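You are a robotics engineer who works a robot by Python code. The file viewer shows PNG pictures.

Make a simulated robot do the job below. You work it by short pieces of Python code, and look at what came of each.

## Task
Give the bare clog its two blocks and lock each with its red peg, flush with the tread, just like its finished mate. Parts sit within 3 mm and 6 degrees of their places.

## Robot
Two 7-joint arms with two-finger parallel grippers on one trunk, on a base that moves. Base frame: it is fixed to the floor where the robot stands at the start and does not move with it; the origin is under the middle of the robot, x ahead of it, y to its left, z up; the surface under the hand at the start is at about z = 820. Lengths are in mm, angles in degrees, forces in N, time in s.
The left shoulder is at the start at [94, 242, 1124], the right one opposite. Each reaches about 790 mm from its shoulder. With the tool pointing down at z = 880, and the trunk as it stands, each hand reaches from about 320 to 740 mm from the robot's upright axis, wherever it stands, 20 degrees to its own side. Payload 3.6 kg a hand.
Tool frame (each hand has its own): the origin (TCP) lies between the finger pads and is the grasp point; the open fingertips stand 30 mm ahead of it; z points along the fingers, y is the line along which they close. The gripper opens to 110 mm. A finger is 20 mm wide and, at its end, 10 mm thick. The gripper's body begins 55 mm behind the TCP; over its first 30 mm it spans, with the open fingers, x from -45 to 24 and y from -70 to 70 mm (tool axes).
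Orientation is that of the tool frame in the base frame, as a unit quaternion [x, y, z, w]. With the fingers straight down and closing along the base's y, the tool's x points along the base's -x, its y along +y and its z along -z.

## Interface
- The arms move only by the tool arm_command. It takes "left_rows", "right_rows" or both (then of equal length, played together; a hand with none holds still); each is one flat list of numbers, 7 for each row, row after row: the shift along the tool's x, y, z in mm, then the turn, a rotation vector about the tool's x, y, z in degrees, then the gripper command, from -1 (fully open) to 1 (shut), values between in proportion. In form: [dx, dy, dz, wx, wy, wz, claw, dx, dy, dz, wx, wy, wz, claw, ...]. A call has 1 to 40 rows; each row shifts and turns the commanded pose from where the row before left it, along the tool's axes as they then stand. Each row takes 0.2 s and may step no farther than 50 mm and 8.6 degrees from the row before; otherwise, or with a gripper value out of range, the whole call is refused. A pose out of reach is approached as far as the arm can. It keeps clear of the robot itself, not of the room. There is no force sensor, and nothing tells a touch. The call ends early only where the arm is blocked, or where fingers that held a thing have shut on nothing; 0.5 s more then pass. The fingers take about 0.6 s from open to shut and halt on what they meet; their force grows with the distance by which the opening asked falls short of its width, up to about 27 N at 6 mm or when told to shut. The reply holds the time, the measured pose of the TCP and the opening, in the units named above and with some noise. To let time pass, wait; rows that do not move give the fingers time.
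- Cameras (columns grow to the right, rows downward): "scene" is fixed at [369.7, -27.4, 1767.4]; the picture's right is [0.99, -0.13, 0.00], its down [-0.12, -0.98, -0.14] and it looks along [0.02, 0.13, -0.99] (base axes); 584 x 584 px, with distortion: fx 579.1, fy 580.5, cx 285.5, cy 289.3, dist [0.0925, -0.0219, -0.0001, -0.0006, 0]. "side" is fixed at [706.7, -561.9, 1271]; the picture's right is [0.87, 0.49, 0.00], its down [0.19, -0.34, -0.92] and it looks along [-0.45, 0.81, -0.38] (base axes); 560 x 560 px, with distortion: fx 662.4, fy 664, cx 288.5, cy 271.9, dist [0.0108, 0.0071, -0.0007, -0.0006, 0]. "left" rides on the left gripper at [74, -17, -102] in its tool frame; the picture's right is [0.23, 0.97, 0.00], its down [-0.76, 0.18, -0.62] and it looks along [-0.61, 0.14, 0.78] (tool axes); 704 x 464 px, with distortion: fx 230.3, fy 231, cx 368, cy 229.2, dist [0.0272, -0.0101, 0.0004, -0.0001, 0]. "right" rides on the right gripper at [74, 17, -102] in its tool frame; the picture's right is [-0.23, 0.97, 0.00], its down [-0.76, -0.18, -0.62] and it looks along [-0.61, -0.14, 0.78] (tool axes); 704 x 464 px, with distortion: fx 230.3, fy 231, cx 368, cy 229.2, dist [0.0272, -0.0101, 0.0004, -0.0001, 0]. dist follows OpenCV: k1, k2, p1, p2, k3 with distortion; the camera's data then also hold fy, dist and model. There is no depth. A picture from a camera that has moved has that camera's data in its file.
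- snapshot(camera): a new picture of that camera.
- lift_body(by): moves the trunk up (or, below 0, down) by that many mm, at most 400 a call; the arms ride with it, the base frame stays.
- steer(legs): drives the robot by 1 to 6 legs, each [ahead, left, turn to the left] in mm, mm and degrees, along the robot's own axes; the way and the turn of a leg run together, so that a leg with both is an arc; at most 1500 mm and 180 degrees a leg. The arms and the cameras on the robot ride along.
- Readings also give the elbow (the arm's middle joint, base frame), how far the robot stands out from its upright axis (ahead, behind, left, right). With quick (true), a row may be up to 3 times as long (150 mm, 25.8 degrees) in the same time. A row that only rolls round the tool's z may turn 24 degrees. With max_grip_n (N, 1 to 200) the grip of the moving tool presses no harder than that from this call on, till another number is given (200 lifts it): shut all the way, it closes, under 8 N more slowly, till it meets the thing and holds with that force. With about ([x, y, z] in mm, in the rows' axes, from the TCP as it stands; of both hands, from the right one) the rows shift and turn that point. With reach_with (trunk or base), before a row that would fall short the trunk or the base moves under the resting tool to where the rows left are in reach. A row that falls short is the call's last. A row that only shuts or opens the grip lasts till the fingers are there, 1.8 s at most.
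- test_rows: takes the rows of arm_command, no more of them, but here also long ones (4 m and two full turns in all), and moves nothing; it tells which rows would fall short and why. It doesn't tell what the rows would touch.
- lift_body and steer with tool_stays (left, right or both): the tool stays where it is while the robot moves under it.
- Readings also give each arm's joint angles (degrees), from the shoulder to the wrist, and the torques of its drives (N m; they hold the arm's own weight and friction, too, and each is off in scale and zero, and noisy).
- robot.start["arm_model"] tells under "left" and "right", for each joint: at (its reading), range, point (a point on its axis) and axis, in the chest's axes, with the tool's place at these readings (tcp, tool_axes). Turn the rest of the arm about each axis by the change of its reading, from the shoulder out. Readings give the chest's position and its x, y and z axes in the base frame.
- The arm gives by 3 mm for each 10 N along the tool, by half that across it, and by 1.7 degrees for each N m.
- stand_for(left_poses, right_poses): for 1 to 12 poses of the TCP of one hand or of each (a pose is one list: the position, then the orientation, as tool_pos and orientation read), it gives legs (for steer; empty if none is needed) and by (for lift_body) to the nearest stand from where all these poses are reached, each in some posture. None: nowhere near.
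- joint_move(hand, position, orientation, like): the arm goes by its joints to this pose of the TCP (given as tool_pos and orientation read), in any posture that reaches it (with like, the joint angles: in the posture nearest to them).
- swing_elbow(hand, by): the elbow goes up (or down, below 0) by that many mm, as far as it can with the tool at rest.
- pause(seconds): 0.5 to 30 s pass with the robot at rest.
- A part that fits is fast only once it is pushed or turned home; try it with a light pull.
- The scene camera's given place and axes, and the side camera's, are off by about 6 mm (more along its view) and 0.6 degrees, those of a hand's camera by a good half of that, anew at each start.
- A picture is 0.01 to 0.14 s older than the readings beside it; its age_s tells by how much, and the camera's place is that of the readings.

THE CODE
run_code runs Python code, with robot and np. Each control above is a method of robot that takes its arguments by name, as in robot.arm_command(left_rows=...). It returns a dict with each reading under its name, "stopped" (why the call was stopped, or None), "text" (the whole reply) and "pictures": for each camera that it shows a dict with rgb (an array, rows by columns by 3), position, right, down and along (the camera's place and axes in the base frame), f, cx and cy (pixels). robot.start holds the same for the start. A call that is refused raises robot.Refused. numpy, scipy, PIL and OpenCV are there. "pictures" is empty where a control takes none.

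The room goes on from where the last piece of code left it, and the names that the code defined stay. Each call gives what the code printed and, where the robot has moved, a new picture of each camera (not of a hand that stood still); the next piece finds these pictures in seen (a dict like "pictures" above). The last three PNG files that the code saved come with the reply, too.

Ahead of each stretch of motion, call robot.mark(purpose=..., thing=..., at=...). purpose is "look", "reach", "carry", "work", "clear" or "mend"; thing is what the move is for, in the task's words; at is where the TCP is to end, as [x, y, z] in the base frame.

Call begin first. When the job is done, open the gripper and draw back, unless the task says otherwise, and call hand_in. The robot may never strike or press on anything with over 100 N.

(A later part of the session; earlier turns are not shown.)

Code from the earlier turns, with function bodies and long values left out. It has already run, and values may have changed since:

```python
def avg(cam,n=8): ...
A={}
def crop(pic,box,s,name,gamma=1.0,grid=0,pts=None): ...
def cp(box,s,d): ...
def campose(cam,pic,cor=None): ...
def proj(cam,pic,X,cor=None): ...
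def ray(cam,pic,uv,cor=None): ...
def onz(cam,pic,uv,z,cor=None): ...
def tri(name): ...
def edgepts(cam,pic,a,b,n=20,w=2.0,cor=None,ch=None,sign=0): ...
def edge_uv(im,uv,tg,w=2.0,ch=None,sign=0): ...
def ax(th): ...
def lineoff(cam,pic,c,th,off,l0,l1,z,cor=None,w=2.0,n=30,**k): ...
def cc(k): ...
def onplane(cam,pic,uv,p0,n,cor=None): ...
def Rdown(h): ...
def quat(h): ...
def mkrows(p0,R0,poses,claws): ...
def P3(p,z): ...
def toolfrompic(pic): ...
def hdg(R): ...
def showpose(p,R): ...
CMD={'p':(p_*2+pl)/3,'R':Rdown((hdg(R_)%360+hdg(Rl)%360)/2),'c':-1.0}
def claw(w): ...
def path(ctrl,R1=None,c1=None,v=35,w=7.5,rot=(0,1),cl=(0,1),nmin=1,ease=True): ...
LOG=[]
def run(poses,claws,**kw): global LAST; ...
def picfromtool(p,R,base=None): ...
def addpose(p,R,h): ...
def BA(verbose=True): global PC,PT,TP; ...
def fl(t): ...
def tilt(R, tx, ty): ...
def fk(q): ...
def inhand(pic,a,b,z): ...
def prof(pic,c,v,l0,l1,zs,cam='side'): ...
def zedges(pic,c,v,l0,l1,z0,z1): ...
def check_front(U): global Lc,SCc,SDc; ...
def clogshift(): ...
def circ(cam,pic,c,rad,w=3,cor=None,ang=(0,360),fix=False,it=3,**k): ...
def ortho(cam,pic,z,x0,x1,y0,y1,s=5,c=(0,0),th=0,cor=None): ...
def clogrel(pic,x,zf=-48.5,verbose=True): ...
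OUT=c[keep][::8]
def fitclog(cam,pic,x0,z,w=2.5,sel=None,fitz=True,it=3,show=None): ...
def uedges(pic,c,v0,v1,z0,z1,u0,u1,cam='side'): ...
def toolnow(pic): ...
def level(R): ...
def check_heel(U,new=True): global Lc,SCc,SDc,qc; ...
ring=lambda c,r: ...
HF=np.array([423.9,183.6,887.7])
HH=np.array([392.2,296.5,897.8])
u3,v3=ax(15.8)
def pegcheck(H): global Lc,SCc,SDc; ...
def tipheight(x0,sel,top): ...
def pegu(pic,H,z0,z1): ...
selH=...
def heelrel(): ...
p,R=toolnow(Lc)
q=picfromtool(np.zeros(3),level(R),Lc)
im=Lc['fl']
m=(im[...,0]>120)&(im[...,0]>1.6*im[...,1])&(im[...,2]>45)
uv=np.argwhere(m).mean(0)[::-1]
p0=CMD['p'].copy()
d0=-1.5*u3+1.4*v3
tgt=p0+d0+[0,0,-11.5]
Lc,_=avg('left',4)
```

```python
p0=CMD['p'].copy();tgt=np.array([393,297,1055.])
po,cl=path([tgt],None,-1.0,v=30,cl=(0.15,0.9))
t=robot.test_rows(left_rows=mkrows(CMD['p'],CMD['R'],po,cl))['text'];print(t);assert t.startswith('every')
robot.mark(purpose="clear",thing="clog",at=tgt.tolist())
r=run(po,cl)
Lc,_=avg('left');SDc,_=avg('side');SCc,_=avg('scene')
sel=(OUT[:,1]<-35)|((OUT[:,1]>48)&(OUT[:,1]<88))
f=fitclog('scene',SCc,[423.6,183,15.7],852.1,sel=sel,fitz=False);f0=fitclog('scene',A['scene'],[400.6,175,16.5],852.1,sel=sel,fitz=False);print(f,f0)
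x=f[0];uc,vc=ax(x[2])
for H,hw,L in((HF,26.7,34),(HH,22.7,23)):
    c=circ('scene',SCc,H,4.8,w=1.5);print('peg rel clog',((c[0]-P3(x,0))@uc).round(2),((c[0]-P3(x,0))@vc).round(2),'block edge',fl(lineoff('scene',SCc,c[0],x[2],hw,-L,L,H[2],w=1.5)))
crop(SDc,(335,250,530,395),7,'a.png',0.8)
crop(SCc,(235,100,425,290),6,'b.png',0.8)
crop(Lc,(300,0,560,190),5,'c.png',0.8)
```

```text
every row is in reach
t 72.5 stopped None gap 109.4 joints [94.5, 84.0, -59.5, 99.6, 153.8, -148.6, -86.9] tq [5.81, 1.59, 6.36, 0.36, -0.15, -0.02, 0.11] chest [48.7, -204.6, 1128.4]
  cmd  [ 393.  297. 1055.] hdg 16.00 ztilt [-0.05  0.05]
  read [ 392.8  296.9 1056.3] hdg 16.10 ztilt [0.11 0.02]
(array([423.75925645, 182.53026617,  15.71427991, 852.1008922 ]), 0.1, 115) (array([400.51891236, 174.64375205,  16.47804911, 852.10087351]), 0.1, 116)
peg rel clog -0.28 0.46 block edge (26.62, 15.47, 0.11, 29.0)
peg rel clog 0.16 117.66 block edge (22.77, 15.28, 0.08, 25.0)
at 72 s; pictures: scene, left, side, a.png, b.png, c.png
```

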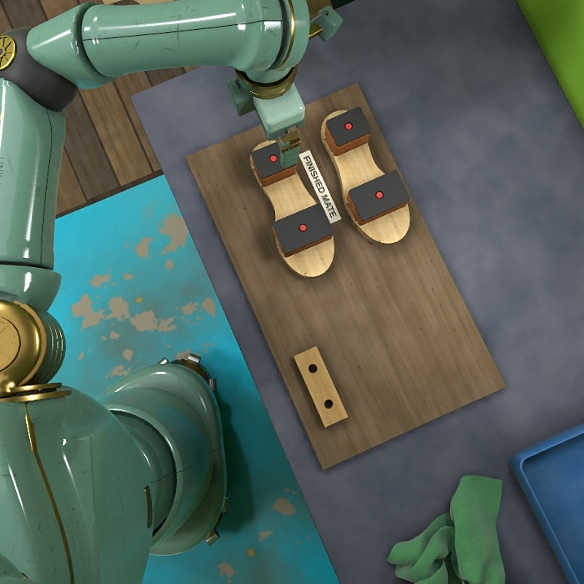

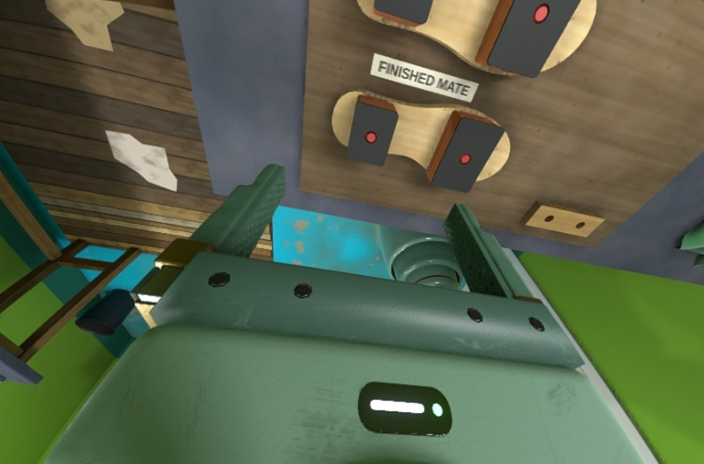

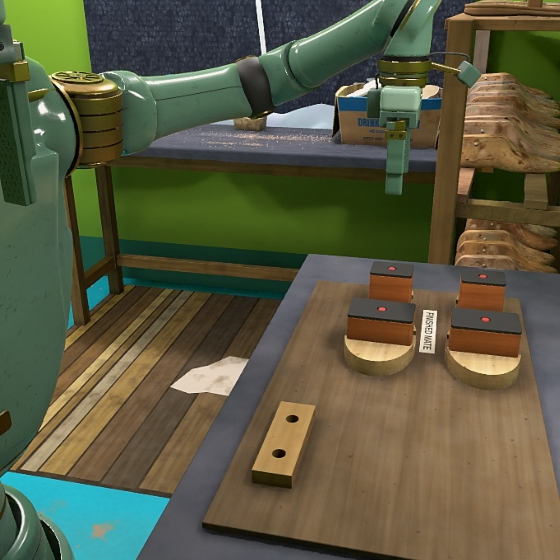

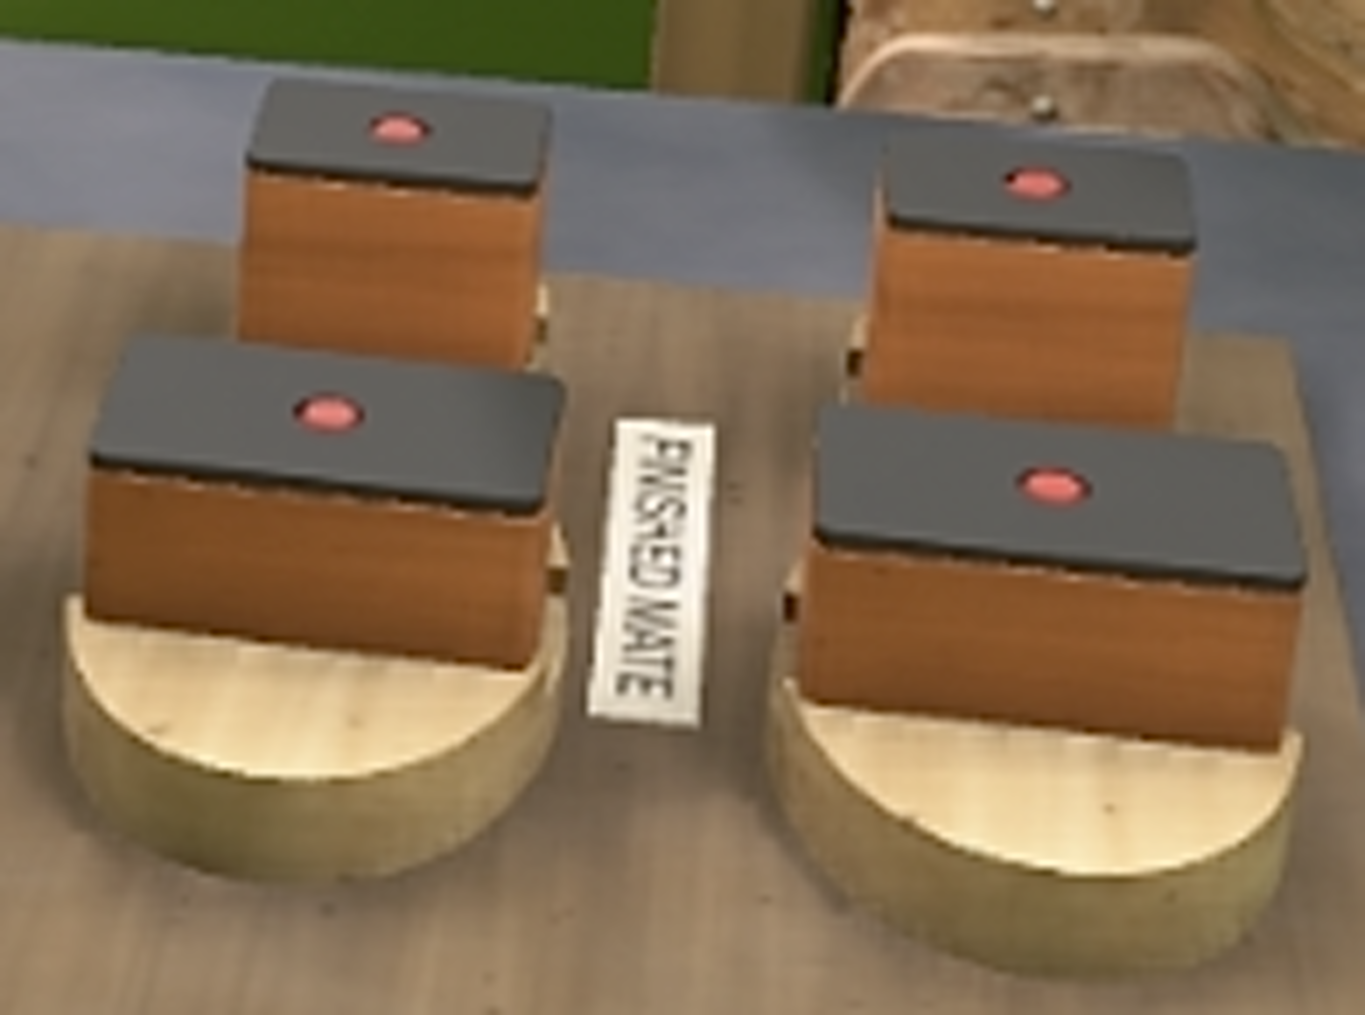

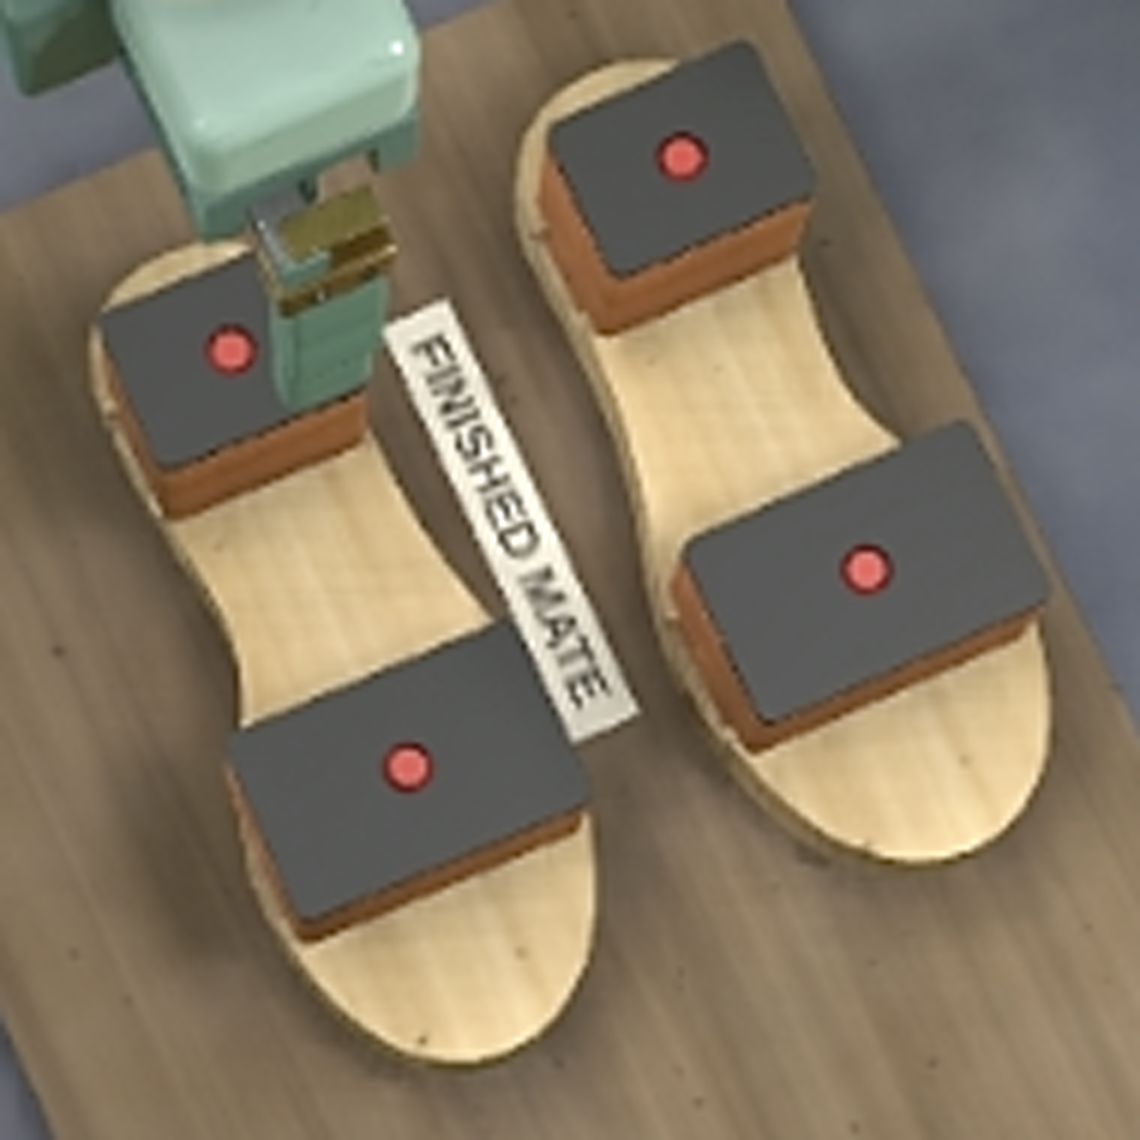

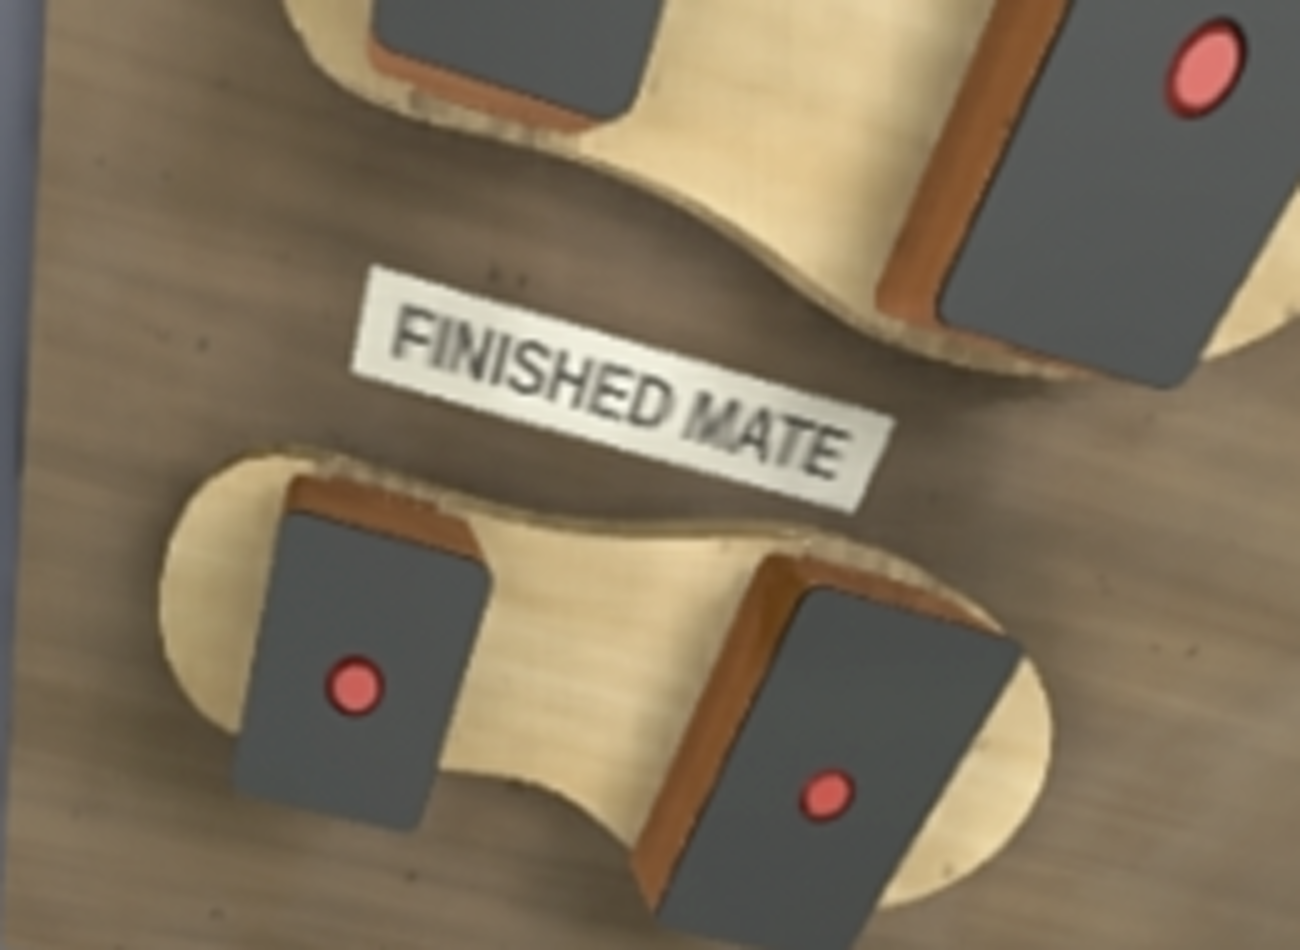

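Request:
hand_in()

```text
Handed in.
```

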